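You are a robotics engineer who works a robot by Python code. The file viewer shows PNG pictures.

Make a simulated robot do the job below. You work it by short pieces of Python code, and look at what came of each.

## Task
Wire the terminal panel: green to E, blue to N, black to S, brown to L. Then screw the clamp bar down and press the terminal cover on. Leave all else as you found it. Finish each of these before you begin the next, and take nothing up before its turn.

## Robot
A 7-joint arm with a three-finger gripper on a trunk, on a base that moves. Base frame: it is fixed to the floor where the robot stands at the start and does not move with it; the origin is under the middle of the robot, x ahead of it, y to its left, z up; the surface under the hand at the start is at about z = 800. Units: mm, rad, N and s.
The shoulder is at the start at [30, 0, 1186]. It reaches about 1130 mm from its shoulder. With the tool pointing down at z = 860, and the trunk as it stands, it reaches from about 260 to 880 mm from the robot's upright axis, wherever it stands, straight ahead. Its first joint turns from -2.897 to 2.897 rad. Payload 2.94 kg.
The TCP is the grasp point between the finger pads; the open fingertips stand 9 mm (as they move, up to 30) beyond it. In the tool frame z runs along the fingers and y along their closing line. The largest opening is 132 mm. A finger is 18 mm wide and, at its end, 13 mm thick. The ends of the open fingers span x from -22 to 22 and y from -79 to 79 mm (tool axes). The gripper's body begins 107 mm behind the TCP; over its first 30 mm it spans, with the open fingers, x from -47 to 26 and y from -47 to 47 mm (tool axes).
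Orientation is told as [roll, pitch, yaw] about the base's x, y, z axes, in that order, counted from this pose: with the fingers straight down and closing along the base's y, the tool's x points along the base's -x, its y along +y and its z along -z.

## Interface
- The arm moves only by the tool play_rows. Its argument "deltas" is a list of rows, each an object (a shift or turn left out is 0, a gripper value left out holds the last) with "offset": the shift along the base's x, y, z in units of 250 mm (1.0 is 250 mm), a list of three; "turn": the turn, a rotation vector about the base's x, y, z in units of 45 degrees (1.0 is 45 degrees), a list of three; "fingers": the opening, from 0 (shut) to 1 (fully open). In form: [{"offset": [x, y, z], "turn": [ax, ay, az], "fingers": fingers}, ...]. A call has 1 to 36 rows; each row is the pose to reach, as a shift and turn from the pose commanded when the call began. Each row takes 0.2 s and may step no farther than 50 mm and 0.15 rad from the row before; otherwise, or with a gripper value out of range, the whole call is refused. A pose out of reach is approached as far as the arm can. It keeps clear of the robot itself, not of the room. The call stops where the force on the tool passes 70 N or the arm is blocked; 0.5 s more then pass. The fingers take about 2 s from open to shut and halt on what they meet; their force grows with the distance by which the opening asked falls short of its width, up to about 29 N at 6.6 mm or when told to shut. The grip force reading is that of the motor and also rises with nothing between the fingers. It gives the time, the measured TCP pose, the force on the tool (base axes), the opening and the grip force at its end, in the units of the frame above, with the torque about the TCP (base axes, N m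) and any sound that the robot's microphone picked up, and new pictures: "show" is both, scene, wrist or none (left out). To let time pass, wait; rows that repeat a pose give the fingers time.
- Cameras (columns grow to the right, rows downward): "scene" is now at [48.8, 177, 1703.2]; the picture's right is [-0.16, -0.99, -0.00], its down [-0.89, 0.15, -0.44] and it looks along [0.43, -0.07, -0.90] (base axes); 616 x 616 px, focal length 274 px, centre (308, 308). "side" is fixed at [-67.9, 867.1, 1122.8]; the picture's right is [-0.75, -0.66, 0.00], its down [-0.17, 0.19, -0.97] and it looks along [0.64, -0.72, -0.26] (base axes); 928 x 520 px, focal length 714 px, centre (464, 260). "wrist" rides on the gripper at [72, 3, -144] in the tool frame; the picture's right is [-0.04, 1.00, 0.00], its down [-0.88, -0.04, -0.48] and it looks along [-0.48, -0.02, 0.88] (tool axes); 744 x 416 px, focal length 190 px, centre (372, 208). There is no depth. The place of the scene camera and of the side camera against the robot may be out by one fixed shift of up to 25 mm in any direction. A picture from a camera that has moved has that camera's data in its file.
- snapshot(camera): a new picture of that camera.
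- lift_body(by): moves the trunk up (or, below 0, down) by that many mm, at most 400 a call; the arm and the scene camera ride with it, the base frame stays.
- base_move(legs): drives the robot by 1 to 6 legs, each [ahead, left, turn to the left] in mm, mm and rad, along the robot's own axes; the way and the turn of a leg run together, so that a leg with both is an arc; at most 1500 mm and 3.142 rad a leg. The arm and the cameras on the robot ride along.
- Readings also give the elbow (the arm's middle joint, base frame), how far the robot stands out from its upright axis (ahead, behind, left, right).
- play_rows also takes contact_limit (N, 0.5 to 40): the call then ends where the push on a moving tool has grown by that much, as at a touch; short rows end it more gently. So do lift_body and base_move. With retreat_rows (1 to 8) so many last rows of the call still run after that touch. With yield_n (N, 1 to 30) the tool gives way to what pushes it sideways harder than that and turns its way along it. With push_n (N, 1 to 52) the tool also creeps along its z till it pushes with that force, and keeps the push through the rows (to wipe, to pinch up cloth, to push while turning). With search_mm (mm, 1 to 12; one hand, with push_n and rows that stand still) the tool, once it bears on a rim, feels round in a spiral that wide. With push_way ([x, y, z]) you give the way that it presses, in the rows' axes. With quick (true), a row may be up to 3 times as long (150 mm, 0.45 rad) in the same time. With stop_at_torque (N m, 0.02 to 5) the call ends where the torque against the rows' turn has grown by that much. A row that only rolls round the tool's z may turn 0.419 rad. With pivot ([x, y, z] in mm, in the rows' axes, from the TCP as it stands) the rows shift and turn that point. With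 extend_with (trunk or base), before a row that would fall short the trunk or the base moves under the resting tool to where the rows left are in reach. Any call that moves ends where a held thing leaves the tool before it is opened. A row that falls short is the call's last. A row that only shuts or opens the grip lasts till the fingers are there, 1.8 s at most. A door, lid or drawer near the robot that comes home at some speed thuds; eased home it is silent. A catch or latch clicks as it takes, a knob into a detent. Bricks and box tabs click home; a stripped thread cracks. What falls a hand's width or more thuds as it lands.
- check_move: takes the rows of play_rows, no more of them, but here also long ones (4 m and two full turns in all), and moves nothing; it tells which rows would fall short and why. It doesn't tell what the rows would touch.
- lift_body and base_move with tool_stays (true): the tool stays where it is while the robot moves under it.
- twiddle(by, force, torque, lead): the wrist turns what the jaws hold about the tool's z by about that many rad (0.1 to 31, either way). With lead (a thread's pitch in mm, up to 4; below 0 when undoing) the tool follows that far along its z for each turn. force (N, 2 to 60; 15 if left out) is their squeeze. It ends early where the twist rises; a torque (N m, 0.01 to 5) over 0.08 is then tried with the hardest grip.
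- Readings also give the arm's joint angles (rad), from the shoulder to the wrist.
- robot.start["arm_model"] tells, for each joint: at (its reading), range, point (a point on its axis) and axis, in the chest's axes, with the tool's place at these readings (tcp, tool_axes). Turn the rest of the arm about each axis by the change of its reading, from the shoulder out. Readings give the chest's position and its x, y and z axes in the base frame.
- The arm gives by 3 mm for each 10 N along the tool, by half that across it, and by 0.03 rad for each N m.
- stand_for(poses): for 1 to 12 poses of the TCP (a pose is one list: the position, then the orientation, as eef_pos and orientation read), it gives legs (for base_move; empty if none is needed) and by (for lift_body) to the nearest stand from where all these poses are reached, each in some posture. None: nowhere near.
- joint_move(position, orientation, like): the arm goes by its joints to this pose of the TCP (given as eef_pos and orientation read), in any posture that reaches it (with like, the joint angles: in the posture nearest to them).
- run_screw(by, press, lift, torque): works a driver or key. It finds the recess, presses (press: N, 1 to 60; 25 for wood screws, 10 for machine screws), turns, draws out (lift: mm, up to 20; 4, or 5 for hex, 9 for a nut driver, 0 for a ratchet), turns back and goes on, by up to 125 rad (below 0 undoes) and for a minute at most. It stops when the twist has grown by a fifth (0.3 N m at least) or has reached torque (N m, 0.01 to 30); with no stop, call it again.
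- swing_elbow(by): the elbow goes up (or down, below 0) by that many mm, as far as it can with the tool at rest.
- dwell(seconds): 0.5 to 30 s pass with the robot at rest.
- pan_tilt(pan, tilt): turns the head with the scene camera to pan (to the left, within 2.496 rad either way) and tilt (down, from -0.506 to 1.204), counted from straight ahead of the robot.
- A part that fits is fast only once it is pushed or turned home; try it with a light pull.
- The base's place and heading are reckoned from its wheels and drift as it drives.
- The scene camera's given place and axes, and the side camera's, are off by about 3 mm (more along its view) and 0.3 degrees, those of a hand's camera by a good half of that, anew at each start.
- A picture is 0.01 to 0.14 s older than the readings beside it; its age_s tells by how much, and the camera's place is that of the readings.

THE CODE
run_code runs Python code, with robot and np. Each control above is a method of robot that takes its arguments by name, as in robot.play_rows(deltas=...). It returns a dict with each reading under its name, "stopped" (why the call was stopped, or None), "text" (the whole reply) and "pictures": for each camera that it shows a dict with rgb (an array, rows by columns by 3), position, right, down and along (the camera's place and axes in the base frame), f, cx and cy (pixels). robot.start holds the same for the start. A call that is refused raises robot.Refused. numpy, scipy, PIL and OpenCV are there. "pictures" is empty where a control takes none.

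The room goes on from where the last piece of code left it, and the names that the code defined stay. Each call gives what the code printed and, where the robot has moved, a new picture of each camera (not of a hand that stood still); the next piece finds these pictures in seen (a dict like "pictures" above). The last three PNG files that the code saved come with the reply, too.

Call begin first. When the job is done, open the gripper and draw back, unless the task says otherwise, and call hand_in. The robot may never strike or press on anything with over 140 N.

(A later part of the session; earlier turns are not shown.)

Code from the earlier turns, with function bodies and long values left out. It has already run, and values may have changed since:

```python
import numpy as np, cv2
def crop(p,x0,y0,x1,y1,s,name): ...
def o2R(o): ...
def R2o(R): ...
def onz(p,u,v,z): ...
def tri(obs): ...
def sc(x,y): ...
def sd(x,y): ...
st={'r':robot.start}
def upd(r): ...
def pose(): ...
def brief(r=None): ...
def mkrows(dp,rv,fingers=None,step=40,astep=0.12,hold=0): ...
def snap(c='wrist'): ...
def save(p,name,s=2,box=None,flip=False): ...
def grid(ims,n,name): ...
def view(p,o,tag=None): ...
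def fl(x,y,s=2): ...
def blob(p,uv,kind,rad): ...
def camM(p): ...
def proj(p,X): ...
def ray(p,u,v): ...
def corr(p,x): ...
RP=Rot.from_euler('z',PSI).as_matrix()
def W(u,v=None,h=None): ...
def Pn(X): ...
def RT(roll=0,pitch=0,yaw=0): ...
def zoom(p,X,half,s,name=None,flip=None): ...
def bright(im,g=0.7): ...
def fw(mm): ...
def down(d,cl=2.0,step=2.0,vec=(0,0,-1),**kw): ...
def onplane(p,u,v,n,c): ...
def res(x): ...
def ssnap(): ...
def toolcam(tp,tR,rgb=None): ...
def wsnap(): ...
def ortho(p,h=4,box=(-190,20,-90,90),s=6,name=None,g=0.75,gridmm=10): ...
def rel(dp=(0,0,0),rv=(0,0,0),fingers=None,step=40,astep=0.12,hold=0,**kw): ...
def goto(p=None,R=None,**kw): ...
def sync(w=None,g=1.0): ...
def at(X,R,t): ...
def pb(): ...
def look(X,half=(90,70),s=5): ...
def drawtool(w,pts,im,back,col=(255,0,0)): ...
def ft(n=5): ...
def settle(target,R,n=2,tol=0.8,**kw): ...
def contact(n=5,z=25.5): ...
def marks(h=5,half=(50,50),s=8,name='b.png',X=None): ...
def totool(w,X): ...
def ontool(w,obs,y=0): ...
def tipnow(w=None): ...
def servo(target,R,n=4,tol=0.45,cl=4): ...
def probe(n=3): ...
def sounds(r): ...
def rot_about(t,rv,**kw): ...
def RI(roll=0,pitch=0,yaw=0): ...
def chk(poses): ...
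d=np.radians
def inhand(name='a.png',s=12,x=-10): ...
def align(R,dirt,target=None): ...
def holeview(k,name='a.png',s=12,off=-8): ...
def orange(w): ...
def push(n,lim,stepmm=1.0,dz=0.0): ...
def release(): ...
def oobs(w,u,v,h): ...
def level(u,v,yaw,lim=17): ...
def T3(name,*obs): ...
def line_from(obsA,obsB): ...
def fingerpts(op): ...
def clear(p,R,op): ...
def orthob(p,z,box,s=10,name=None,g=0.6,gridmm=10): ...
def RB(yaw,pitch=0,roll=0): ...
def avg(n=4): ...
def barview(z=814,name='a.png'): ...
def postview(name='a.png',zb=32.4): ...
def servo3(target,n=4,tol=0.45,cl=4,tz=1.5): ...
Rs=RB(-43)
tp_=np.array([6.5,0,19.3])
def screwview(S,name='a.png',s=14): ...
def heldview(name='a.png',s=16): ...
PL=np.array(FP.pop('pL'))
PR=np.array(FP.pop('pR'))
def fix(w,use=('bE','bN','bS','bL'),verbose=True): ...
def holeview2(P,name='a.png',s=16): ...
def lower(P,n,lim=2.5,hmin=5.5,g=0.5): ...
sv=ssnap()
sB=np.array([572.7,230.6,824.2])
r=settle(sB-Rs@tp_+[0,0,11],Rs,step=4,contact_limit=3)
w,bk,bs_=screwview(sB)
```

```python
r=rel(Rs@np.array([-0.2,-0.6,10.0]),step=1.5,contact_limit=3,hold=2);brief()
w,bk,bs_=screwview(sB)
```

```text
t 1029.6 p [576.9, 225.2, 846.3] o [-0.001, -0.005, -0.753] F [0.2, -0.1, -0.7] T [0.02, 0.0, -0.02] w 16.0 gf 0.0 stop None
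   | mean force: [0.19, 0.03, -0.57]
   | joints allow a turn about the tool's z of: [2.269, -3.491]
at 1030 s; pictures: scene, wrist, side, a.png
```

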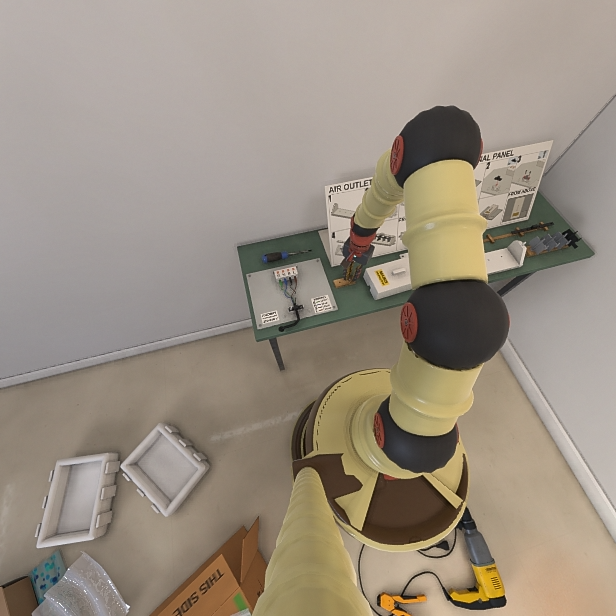

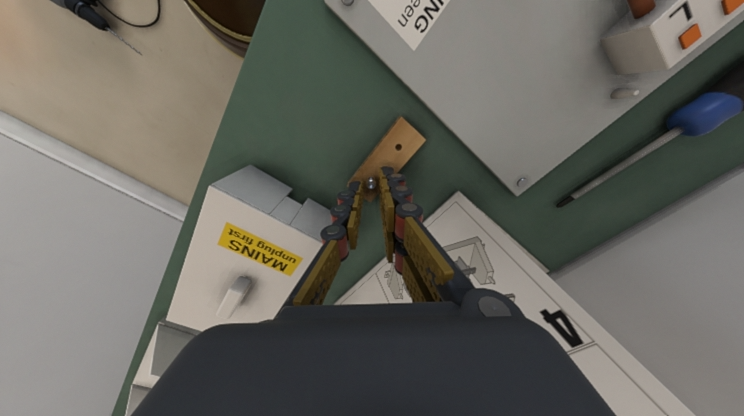

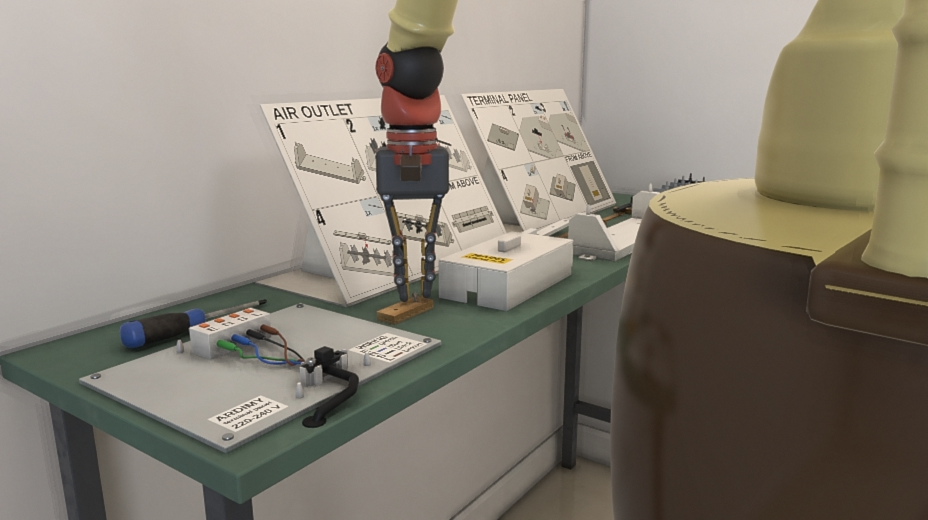

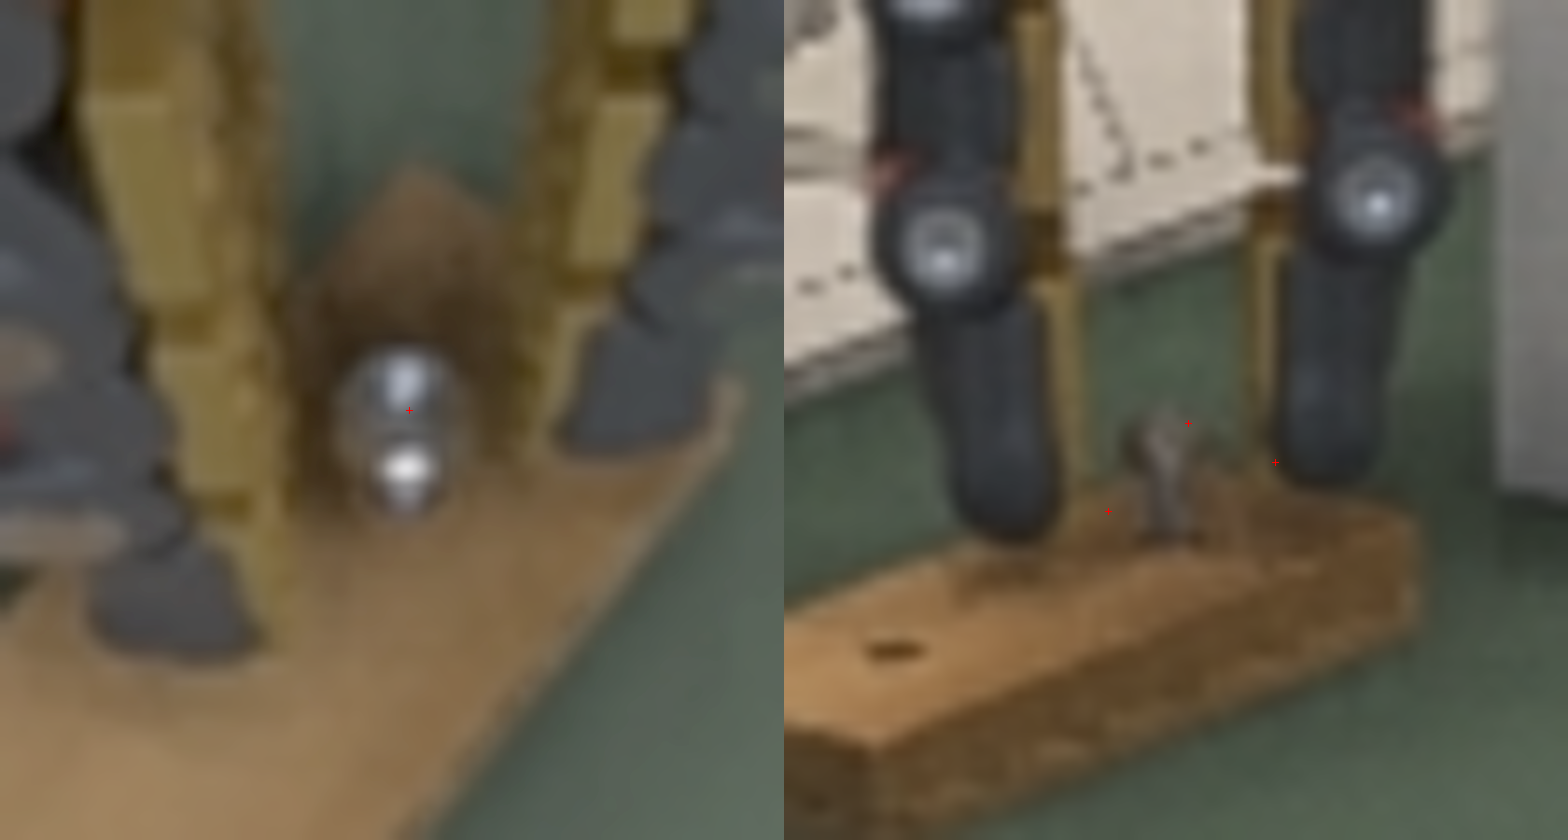

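```python
r=rel(Rs@np.array([0.5,0.3,0.9]),hold=2);brief()
r=rel(fingers=fw(10.5),hold=2)
r=rel(fingers=0,hold=3);brief();sounds(r)
if 8.3<r['grip_width']<10:
    r=rel((0,0,14),step=1.2,contact_limit=4,hold=1);brief();sounds(r)
    r=rel((0,0,20),step=4,hold=2);brief()
    r=goto(W(-90,-100,70),Rs,step=10,hold=3);pb()
    wa,bka,bsa=heldview('a.png')
    r=goto(W(-90,-100,70),RB(-128),step=10,hold=3);pb()
    wb,bkb,bsb=heldview('b.png')
else: screwview(sB)
```

```text
t 1030.3 p [576.2, 225.8, 844.3] o [-0.001, -0.005, -0.753] F [0.5, 0.0, -0.7] T [0.03, 0.0, -0.01] w 16.0 gf 0.1 stop None
   | mean force: [-0.18, 0.09, -0.35]
   | joints allow a turn about the tool's z of: [2.269, -3.491]
t 1033.3 p [576.2, 226.4, 843.8] o [-0.006, -0.003, -0.755] F [-0.1, 0.2, -0.4] T [0.01, 0.01, 0.03] w 8.8 gf 28.6 stop None
   | mean force: [-0.15, -0.04, 0.1]
   | joints allow a turn about the tool's z of: [2.269, -3.491]
t 1036.1 p [576.0, 226.4, 858.3] o [-0.006, -0.005, -0.755] F [0.7, -0.8, -0.4] T [0.01, 0.04, 0.0] w 8.8 gf 28.6 stop None
   | joints allow a turn about the tool's z of: [2.269, -3.491]
t 1037.8 p [576.7, 225.0, 877.6] o [-0.006, -0.003, -0.755] F [0.0, -0.1, -0.3] T [0.02, 0.0, -0.02] w 8.8 gf 28.5 stop None
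   | mean force: [-0.21, 0.21, 0.19]
   | joints allow a turn about the tool's z of: [2.269, -3.491]
t 1041.2 P [ -89.09 -100.22   70.5 ] cmd [ -90. -100.   70.] rpy [ -0.34  -0.17 -49.16] F [-0.1   0.66 -0.16] T [0.03, 0.0, 0.02] w 8.8 28.8 | None
t 1044.5 P [-90.57 -98.96  70.  ] cmd [ -90. -100.   70.] rpy [  -0.06   -0.29 -133.74] F [-0.01 -0.03  0.02] T [0.01, -0.02, 0.02] w 8.8 29.1 | None
at 1045 s; pictures: scene, wrist, side, a.png, b.png
```

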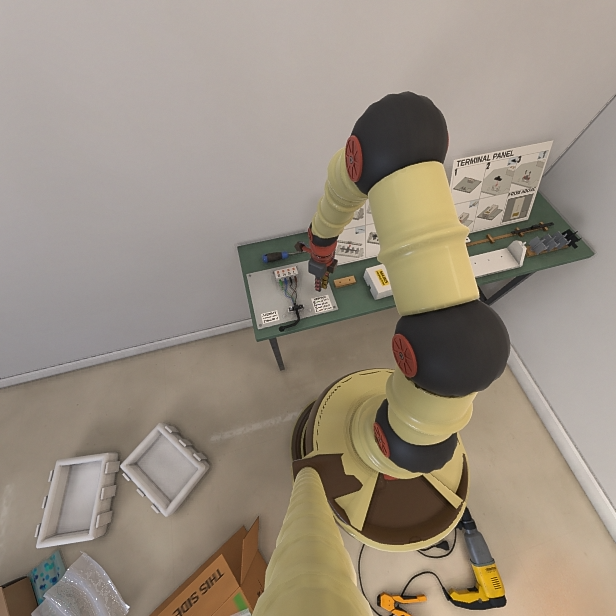

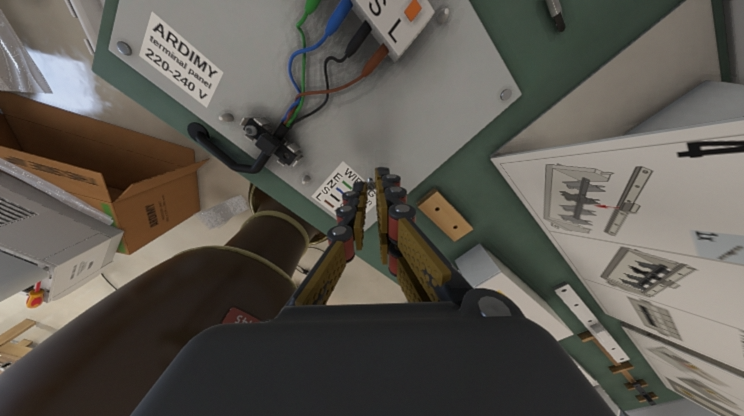

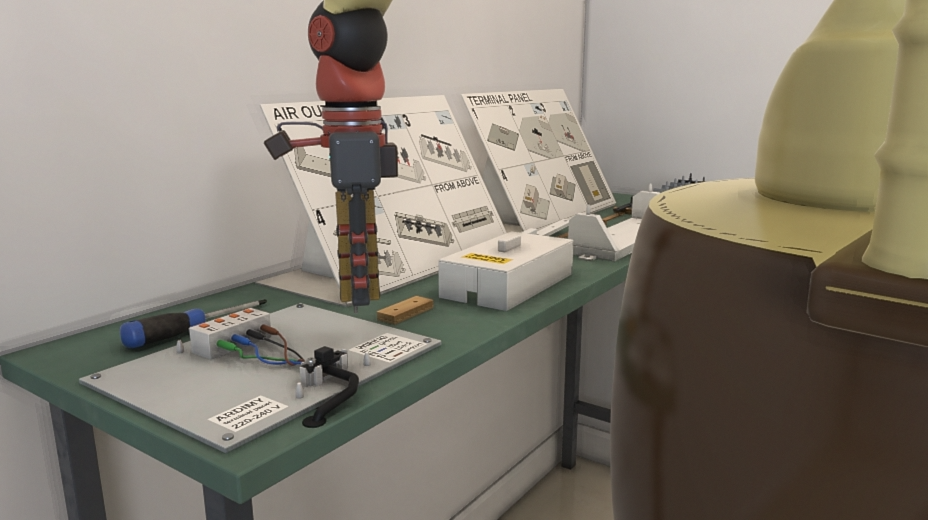

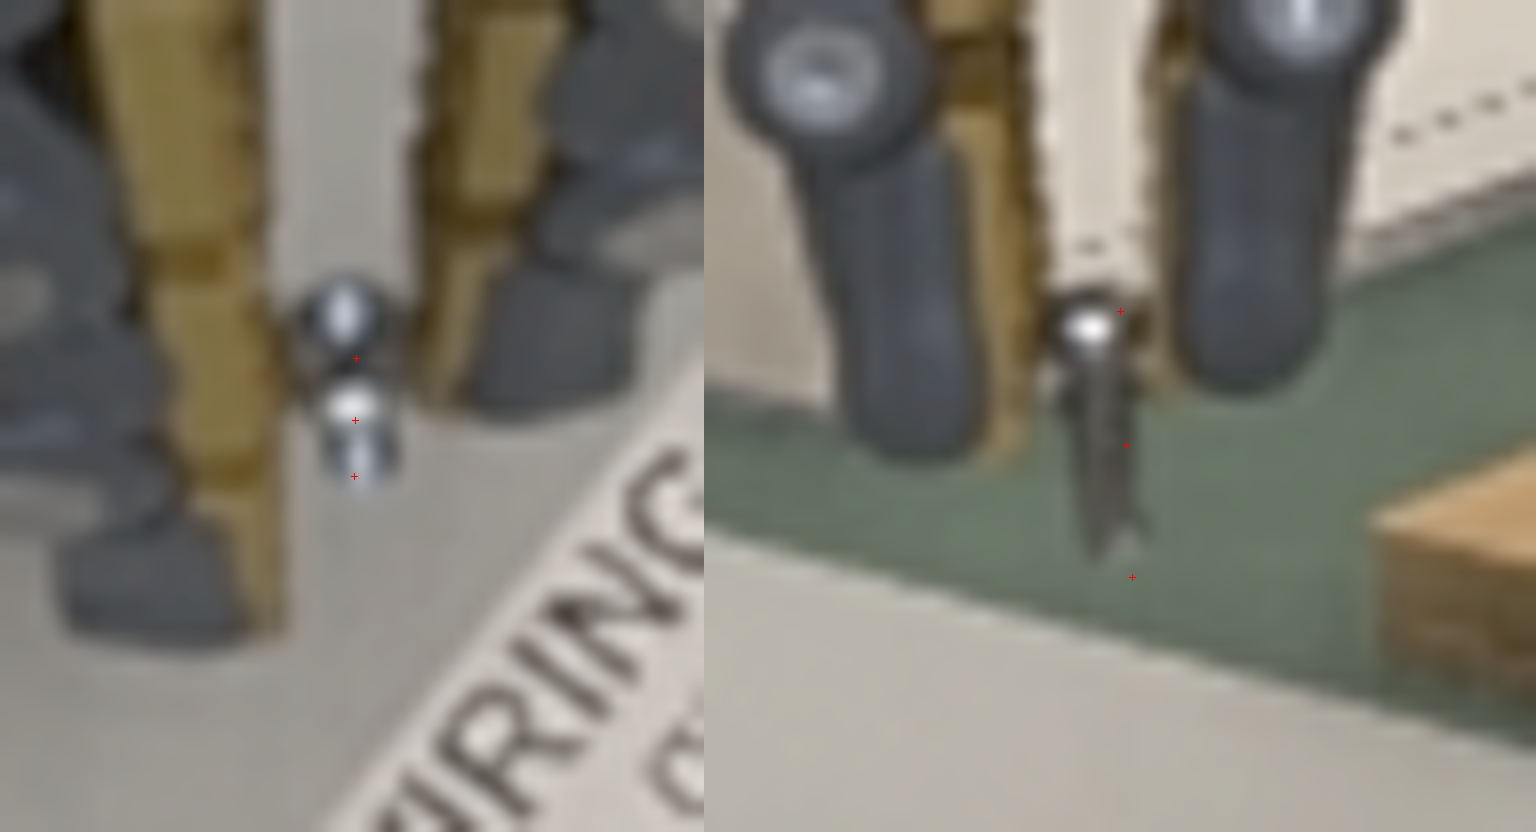

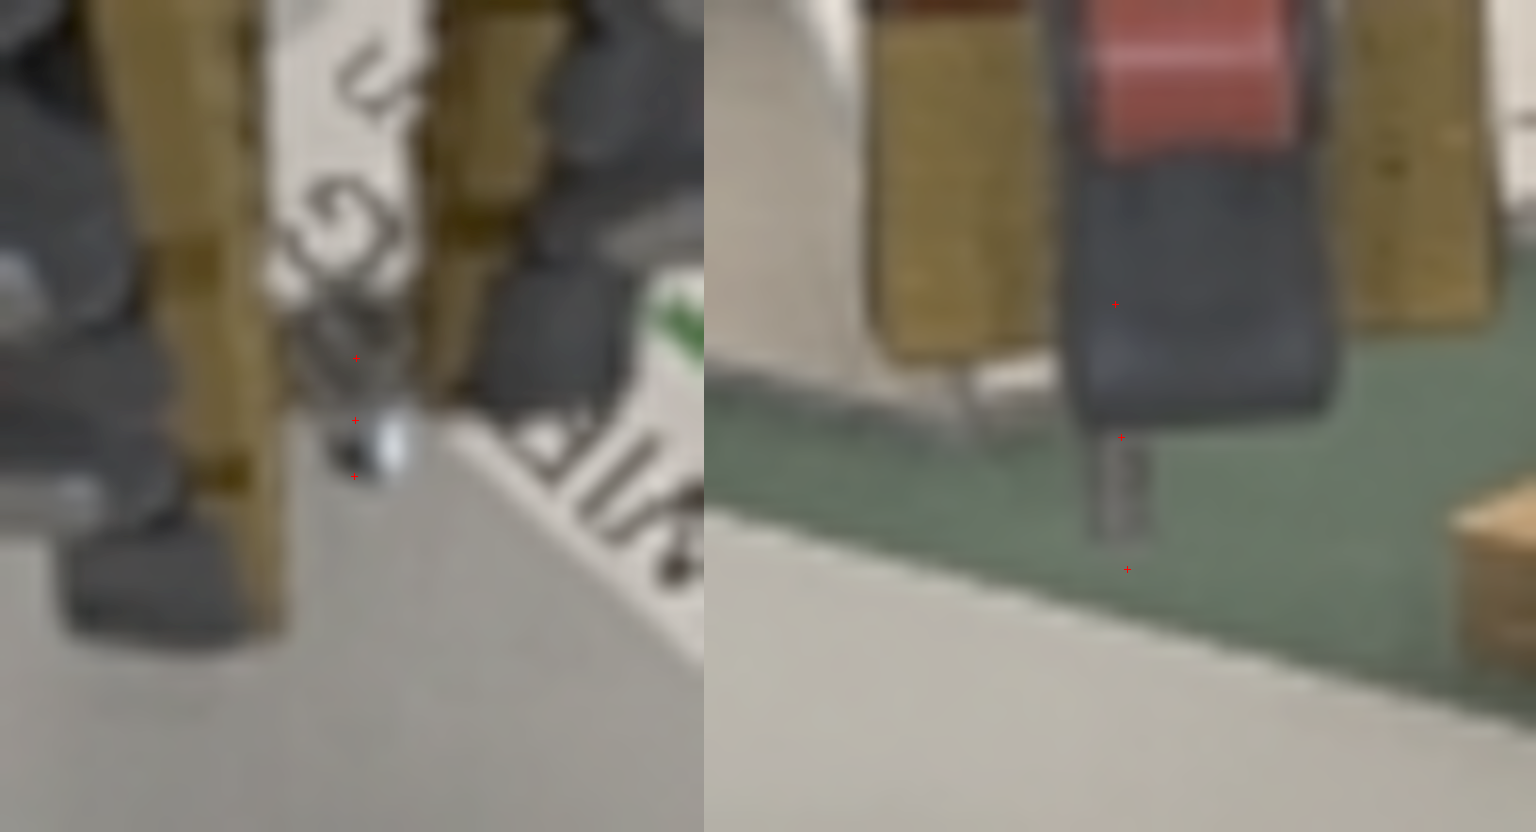

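```python
tip=np.array([5.75,-0.25,38.7])
Rs2=RT(0,0,d(-117))
goto(at([PR[0],PR[1],40],Rs2,tip),Rs2,step=10,hold=1);pb()
servo3([PR[0],PR[1],21],tol=0.4,cl=3)
w,bk,bs_=holeview2(PR)
```

```text
t 1046.8 P [-135.08  -21.88   79.3 ] cmd [-134.11  -23.09   78.7 ] rpy [  -0.52   -0.11 -117.12] F [-0.32 -1.17  0.  ] T [-0.04, -0.02, 0.01] w 8.8 28.5 | None
  tip [-132.52  -16.94   41.04] meas [-133.03  -16.55   40.59] 4
  tip [-130.46  -17.24   20.29] meas [-130.37  -17.91   20.89] 4
  tip [-130.9   -18.29   20.46] meas [-131.18  -18.93   20.09] 4
  tip [-132.21  -17.9    21.09] meas [-131.63  -18.48   21.79] 4
  tip [-132.18  -17.69   20.34] meas [-132.31  -18.21   20.79] 4
fix ['bE', 'bN', 'bS', 'bL'] d [ 0.14  0.52 -0.43] [-0.23  0.43  1.11] rms 0.4 tcp [-134.4   -22.92   59.07]
tip [-132.19  -17.69   20.36]
at 1052 s; pictures: scene, wrist, side, a.png
```

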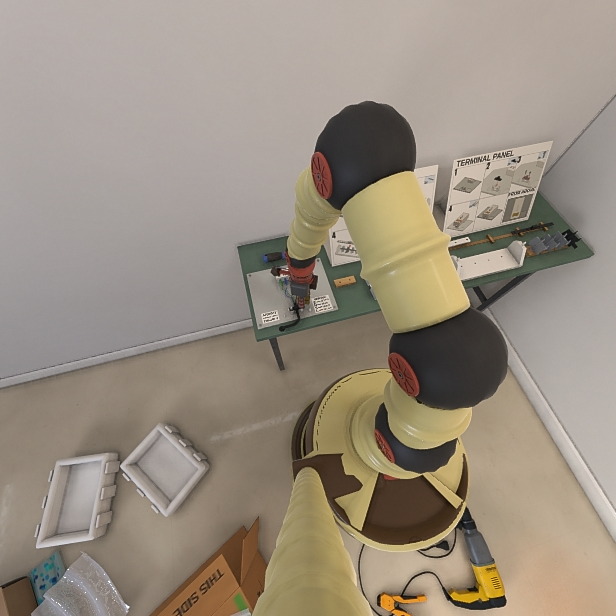

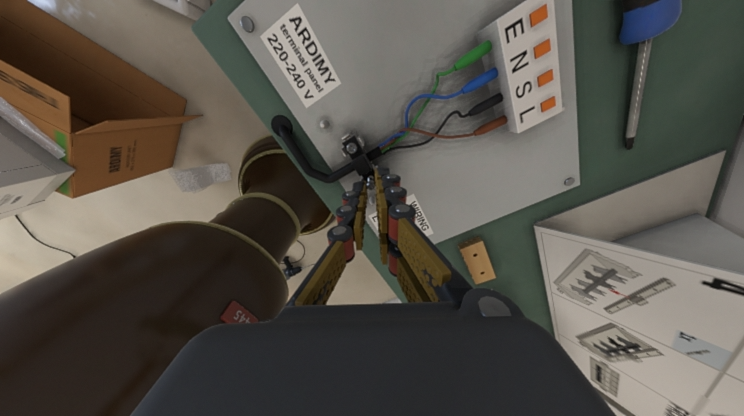

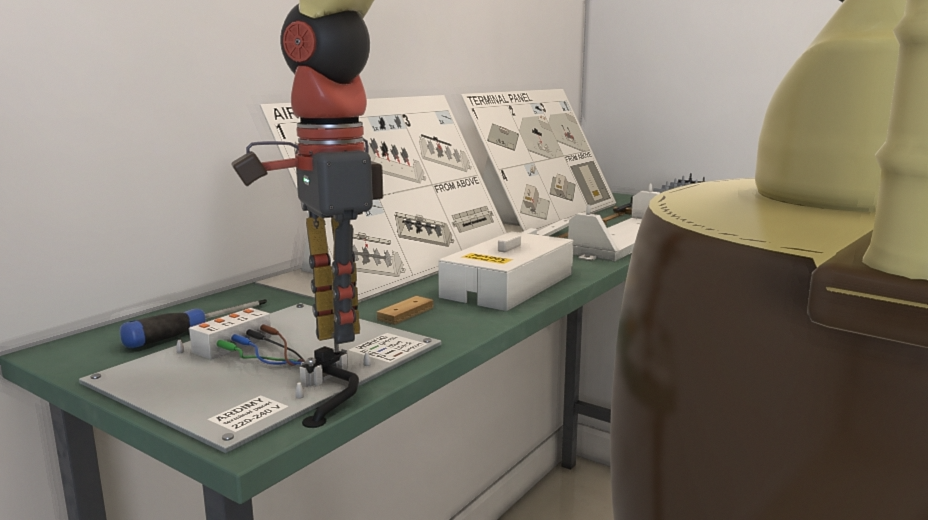

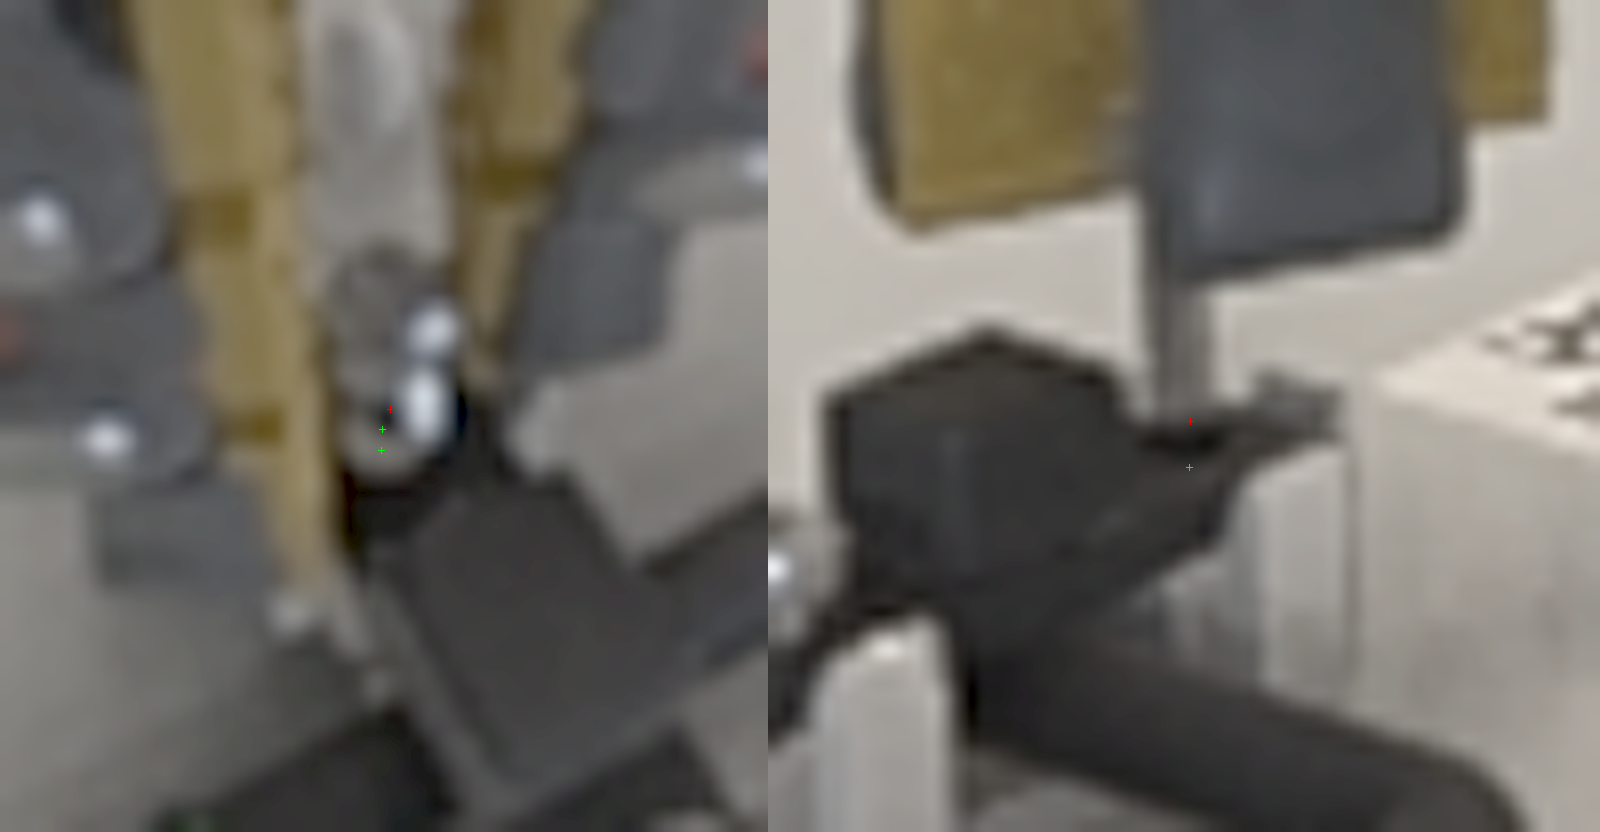

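```python
rel(RP@np.array([0.4,-0.1,0]))
lower(PR,17,lim=2.0,hmin=6.8)
w,bk,bs_=holeview2(PR)
```

```text
tip [-132.17  -17.71   20.41] F [-0.16 -0.7   0.36] w 8.8
tip [-131.02  -17.95   19.21] F [ 0.22 -0.44 -0.27] w 8.8
tip [-131.7   -17.78   17.27] F [0.13 0.39 0.05] w 8.8
tip [-131.29  -18.94   16.26] F [-0.22 -0.12 -0.11] w 8.8
tip [-131.69  -17.6    16.4 ] F [ 0.05 -0.39 -0.29] w 8.8
tip [-132.11  -17.61   15.9 ] F [-0.39  0.09  0.07] w 8.8
tip [-130.85  -17.71   14.42] F [-0.16 -0.   -0.04] w 8.8
tip [-132.06  -18.49   13.6 ] F [ 0.1  -0.6  -0.04] w 8.8
code55:12: RuntimeWarning: divide by zero encountered in divide
  ww=np.clip((d_-lo)/(hi-lo)-.15,0,.7)*mm;yy,xx=np.nonzero(mm)
code55:12: RuntimeWarning: invalid value encountered in divide
  ww=np.clip((d_-lo)/(hi-lo)-.15,0,.7)*mm;yy,xx=np.nonzero(mm)
tip [-132.35  -18.33   12.91] F [-0.02  0.33  0.32] w 8.8
tip [-131.42  -18.39   11.18] F [-0.38 -0.11 -0.45] w 8.8
tip [-131.79  -17.92   10.48] F [ 0.35  0.11 -0.03] w 8.8
tip [-132.54  -17.05    8.74] F [ 0.29 -0.99  0.24] w 8.8
tip [-132.59  -17.04    8.32] F [ 0.58 -1.19  0.61] w 8.8
tip [-132.33  -17.41    7.35] F [ 1.12 -0.86  0.28] w 8.8
tip [-132.29  -17.56    5.91] F [ 0.56 -0.51  1.43] w 8.8
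fix ['bN', 'bS', 'bL'] d [-0.08  0.99 -0.2 ] [-0.1   0.26  1.03] rms 0.52 tcp [-134.56  -22.76   44.6 ]
tip [-132.27  -17.56    5.89]
at 1063 s; pictures: scene, wrist, side, a.png
```

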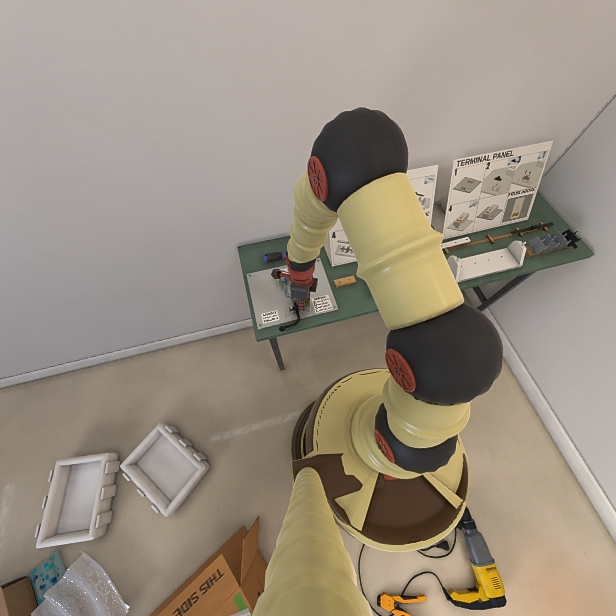

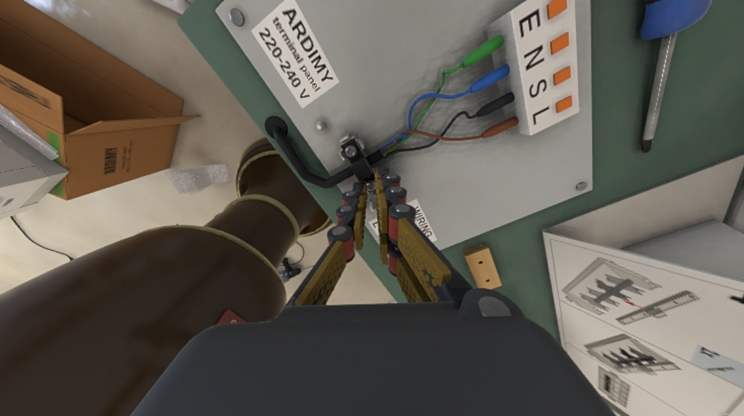

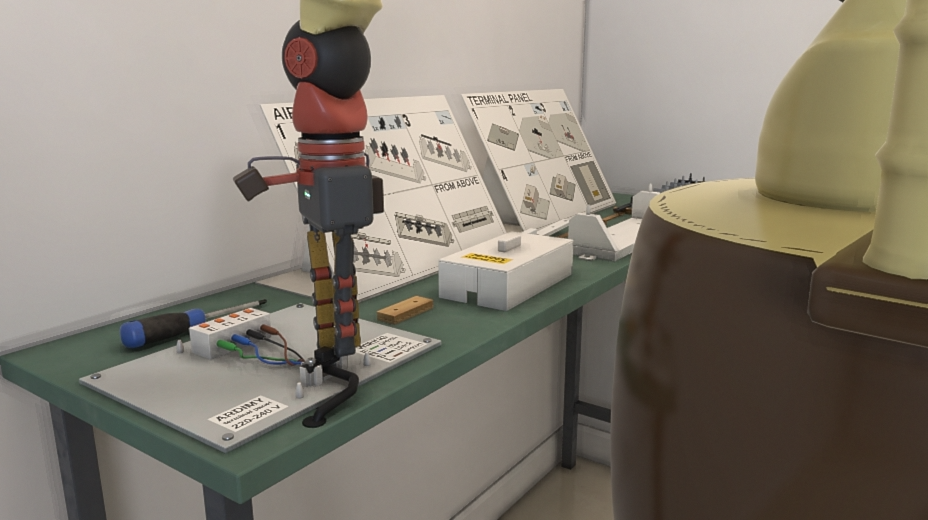

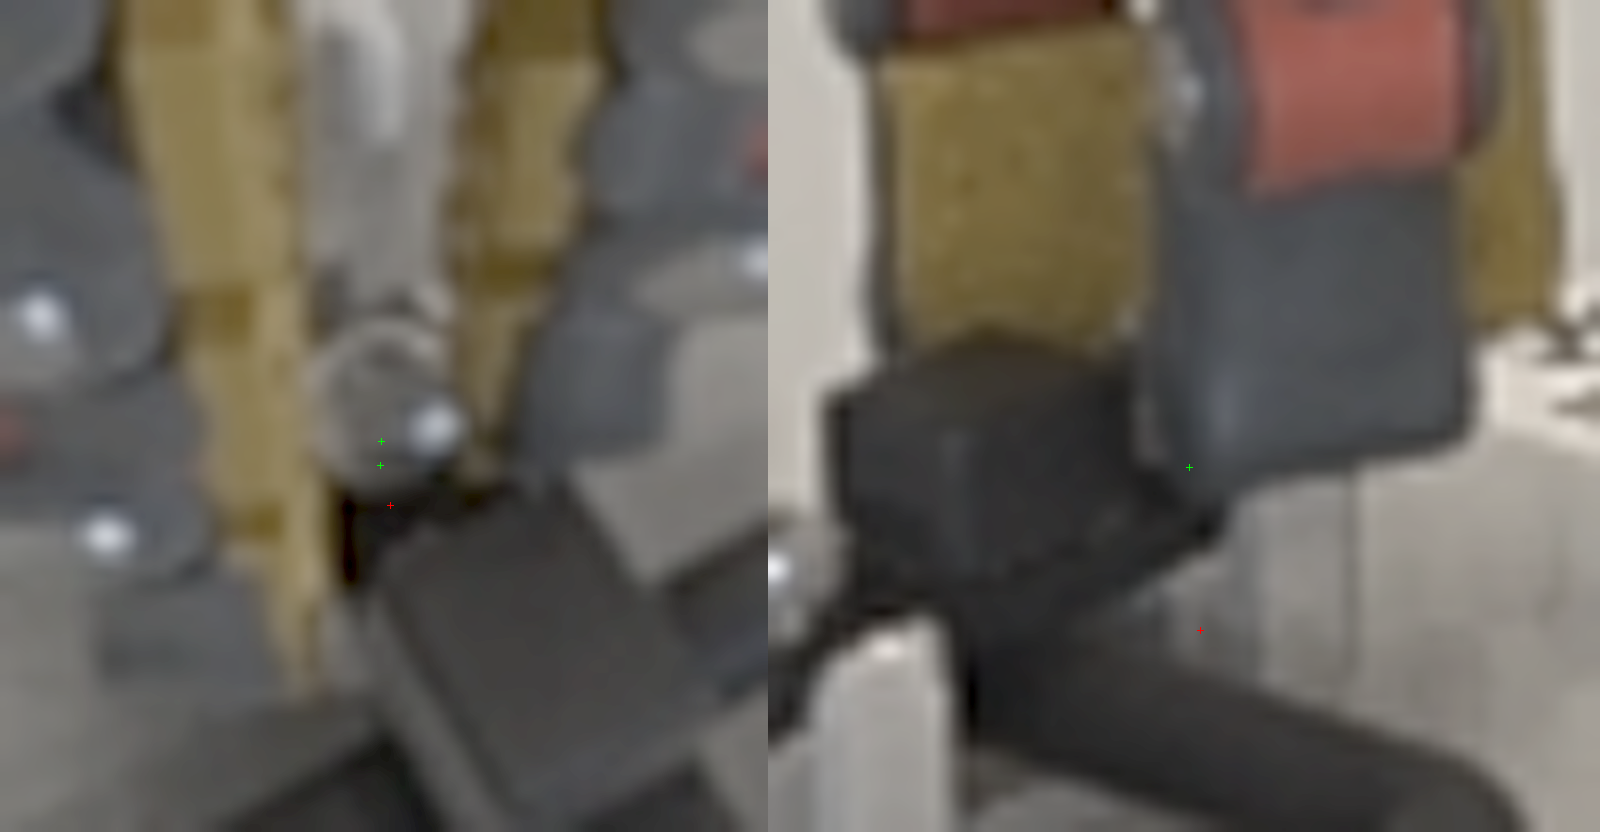

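```python
r=rel((0,0,1.2),hold=1)
r=rel(fingers=fw(12.5),hold=3);sounds(r);pb()
r=rel((0,0,20),step=2,contact_limit=3,hold=1);sounds(r);pb()
r=goto(W(-62,0,80),RT(),step=10,hold=3);pb()
w=fix(avg());ortho(w,23,(-160,-100,-40,40),12,'a.png',g=.55)
sv=ssnap();im,bsv=zoom(sv,W(-132,0,15),(45,35),12,'b.png')
r=goto(W(150,-10,110),RT(),step=20,hold=3);pb()
wd1=fix(avg());ortho(wd1,8,(50,200,-140,140),5,'c.png',g=.7)
```

```text
t 1064.7 P [-133.63  -23.43   46.2 ] cmd [-134.59  -23.36   45.79] rpy [  -0.11   -0.11 -117.18] F [ 0.36 -0.53  1.33] T [0.03, -0.03, 0.04] w 12.7 0.1 | None
t 1067.1 P [-134.01  -23.19   65.6 ] cmd [-134.59  -23.36   65.79] rpy [  -0.11   -0.11 -117.18] F [ 0.85 -0.49  0.2 ] T [0.01, -0.03, 0.01] w 12.7 0.1 | None
t 1071.4 P [-62.84   0.11  80.4 ] cmd [-62.   0.  80.] rpy [-0.57  0.    0.11] F [-0.04  0.32  0.26] T [-0.02, 0.01, -0.01] w 12.7 0.1 | None
fix ['bS'] d [ 0.26 -0.08  0.21] [-0.02 -0.25 -0.03] rms 0.18 tcp [-62.58   0.04  80.61]
t 1074.3 P [150.64  -9.19 111.6 ] cmd [150. -10. 110.] rpy [-0.57  0.    0.  ] F [ 0.53  0.4  -0.04] T [0.03, 0.0, -0.03] w 12.7 0.0 | None
fix ['bE', 'bN', 'bS', 'bL'] d [-1.57 -0.1  -0.45] [-0.05  0.04  0.73] rms 0.71 tcp [149.07  -9.29 111.15]
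at 1074 s; pictures: scene, wrist, side, a.png, b.png, c.png
```

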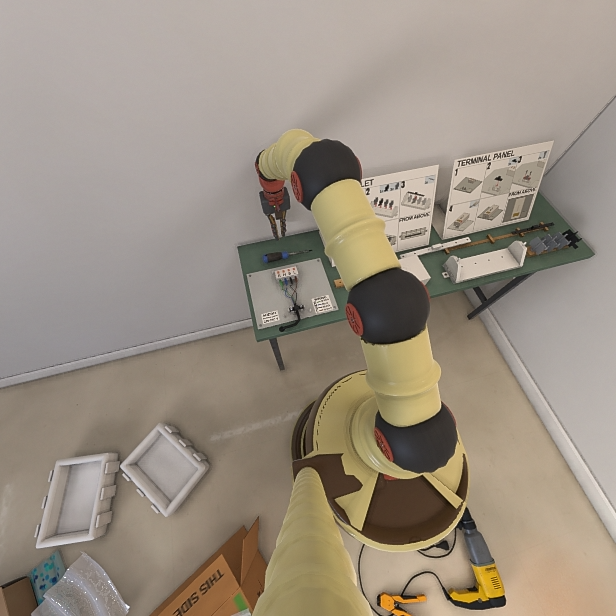

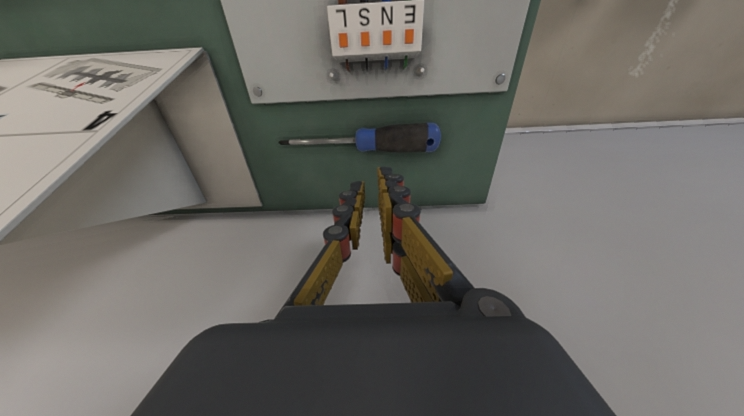

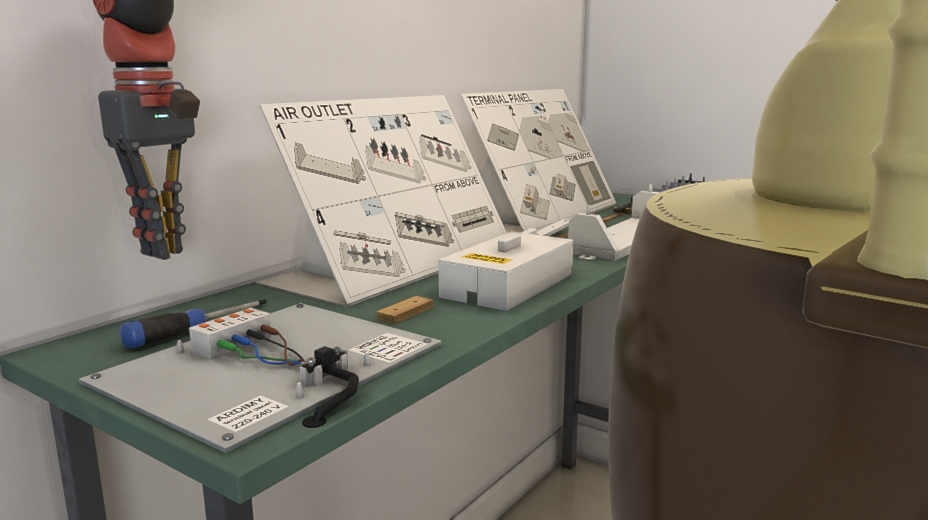

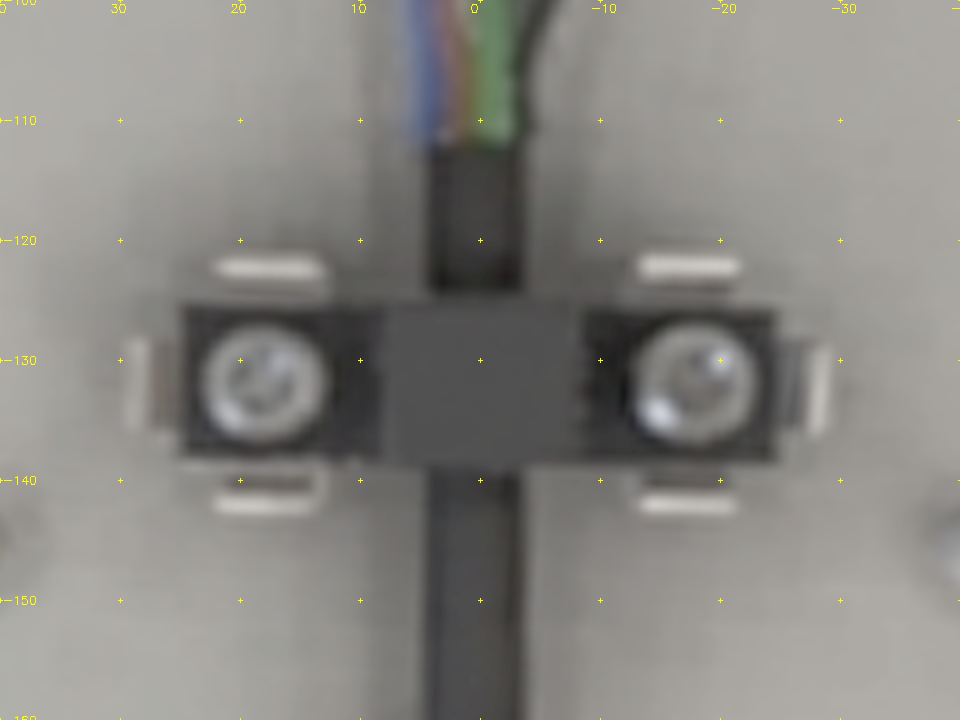

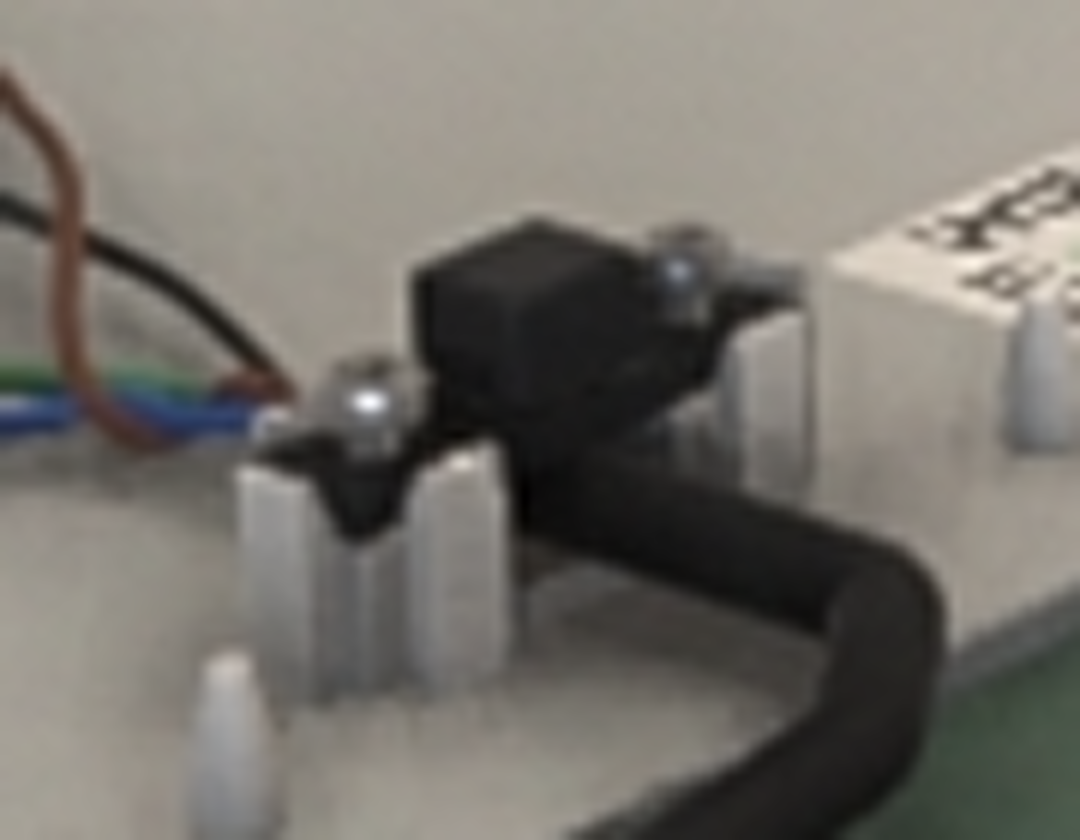

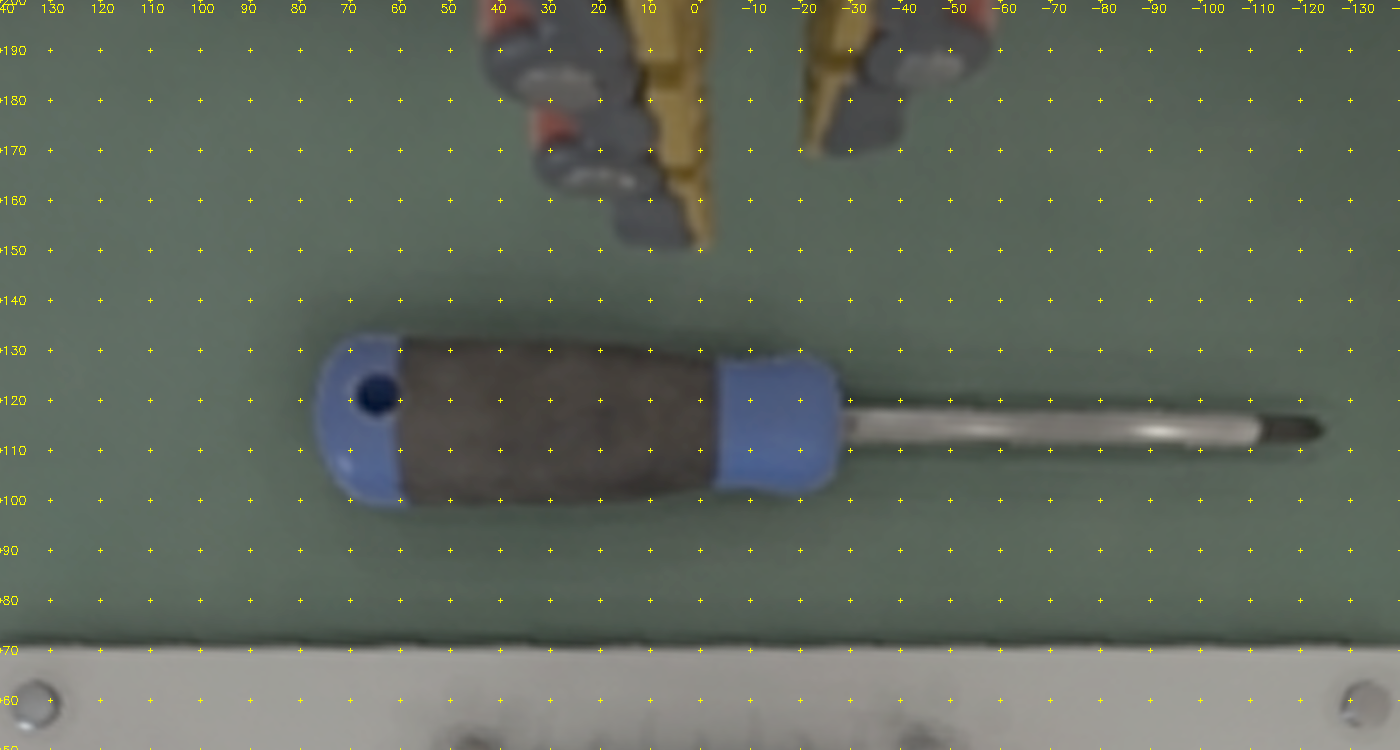

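```python
print(robot.start['arm_model'])
print({k:st['r'][k] for k in('trunk travel left (down, up)','robot x, y, heading','stands out','chest position','joint angles')})
ortho(wd1,-6,(20,230,0,240),4,'a.png',g=.7)
def RH(head,up=True,tilt=0):
    z=RP@np.array([np.cos(d(head))*np.cos(d(tilt)),np.sin(d(head))*np.cos(d(tilt)),-np.sin(d(tilt))])
    x=np.array([0,0,1.0])*(1 if up else -1);x=x-z*(x@z);x/=np.linalg.norm(x)
    return np.stack([x,np.cross(z,x),z],1)
for u,head in((115,-90),(100,-75),(100,-60)):
  for up in(True,False):
    R=RH(head,up);p=W(u,190,10.5)
    r=robot.stand_for(poses=[list(p)+list(R2o(R)),list(p-R[:,2]*70)+list(R2o(R))]);print(u,head,up,r['text'][:200])
```

```text
{'at': [0.46496, 0.14818, 0.46688, 1.80764, 0.00175, 0.71646, -0.46618], 'range': [[-2.86234, 2.86234], [-1.46608, 2.05949], [-0.45379, 1.65806], [0.03491, 2.56563], [-2.86234, 2.86234], [-2.00713, 2.00713], [-3.00197, 3.00197]], 'point': [[26.2, 0.7, -176.8], [25.5, 0.8, 1.2], [54.2, -13.8, 222.4], [199.3, -86.8, 381.7], [305.3, -139.9, 310.1], [471.3, -222.9, 99.5], [471.7, -222.9, 29.5]], 'axis': [[0.0038, -0.0007, -1.0], [0.4483, 0.8939, 0.0011], [0.4483, 0.8939, 0.0011], [0.4483, 0.8939, 0.0011], [0.5915, -0.2958, -0.7501], [0.4495, 0.8933, 0.0022], [0.0065, -0.0008, -1.0]], 'slides': [False, False, False, False, False, False, False], 'tcp': [473.0, -223.1, -168.5], 'tool_axes': [[-1.0, 0.0, -0.0065], [0.0, 1.0, -0.0008], [0.0065, -0.0008, -1.0]]}
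{'trunk travel left (down, up)': [-273.0, 267.0], 'robot x, y, heading': [-0.1, 300.3, 0.005], 'stands out': [822.0, 270.0, 277.0, 270.0], 'chest position': [7.0, 306.0, 1208.2], 'joint angles': [-0.227, 0.852, 0.307, 1.056, -0.01, 0.922, 0.131]}
solution.py:74: UserWarning: Gimbal lock detected. Setting third angle to zero since it is not possible to uniquely determine all angles.
115 -90 True legs: [[150.0, 300.0, 0.0]]
by: -100.0
115 -90 False legs: [[150.0, 300.0, 0.0]]
by: -100.0
100 -75 True legs: [[150.0, 150.0, 0.0]]
by: -200.0
100 -75 False legs: [[150.0, 150.0, 0.0]]
by: -200.0
100 -60 True legs: [[75.0, 150.0, 0.0]]
by: -100.0
100 -60 False legs: [[75.0, 150.0, 0.0]]
by: -100.0
at 1074 s; pictures: scene, wrist, side, a.png
```

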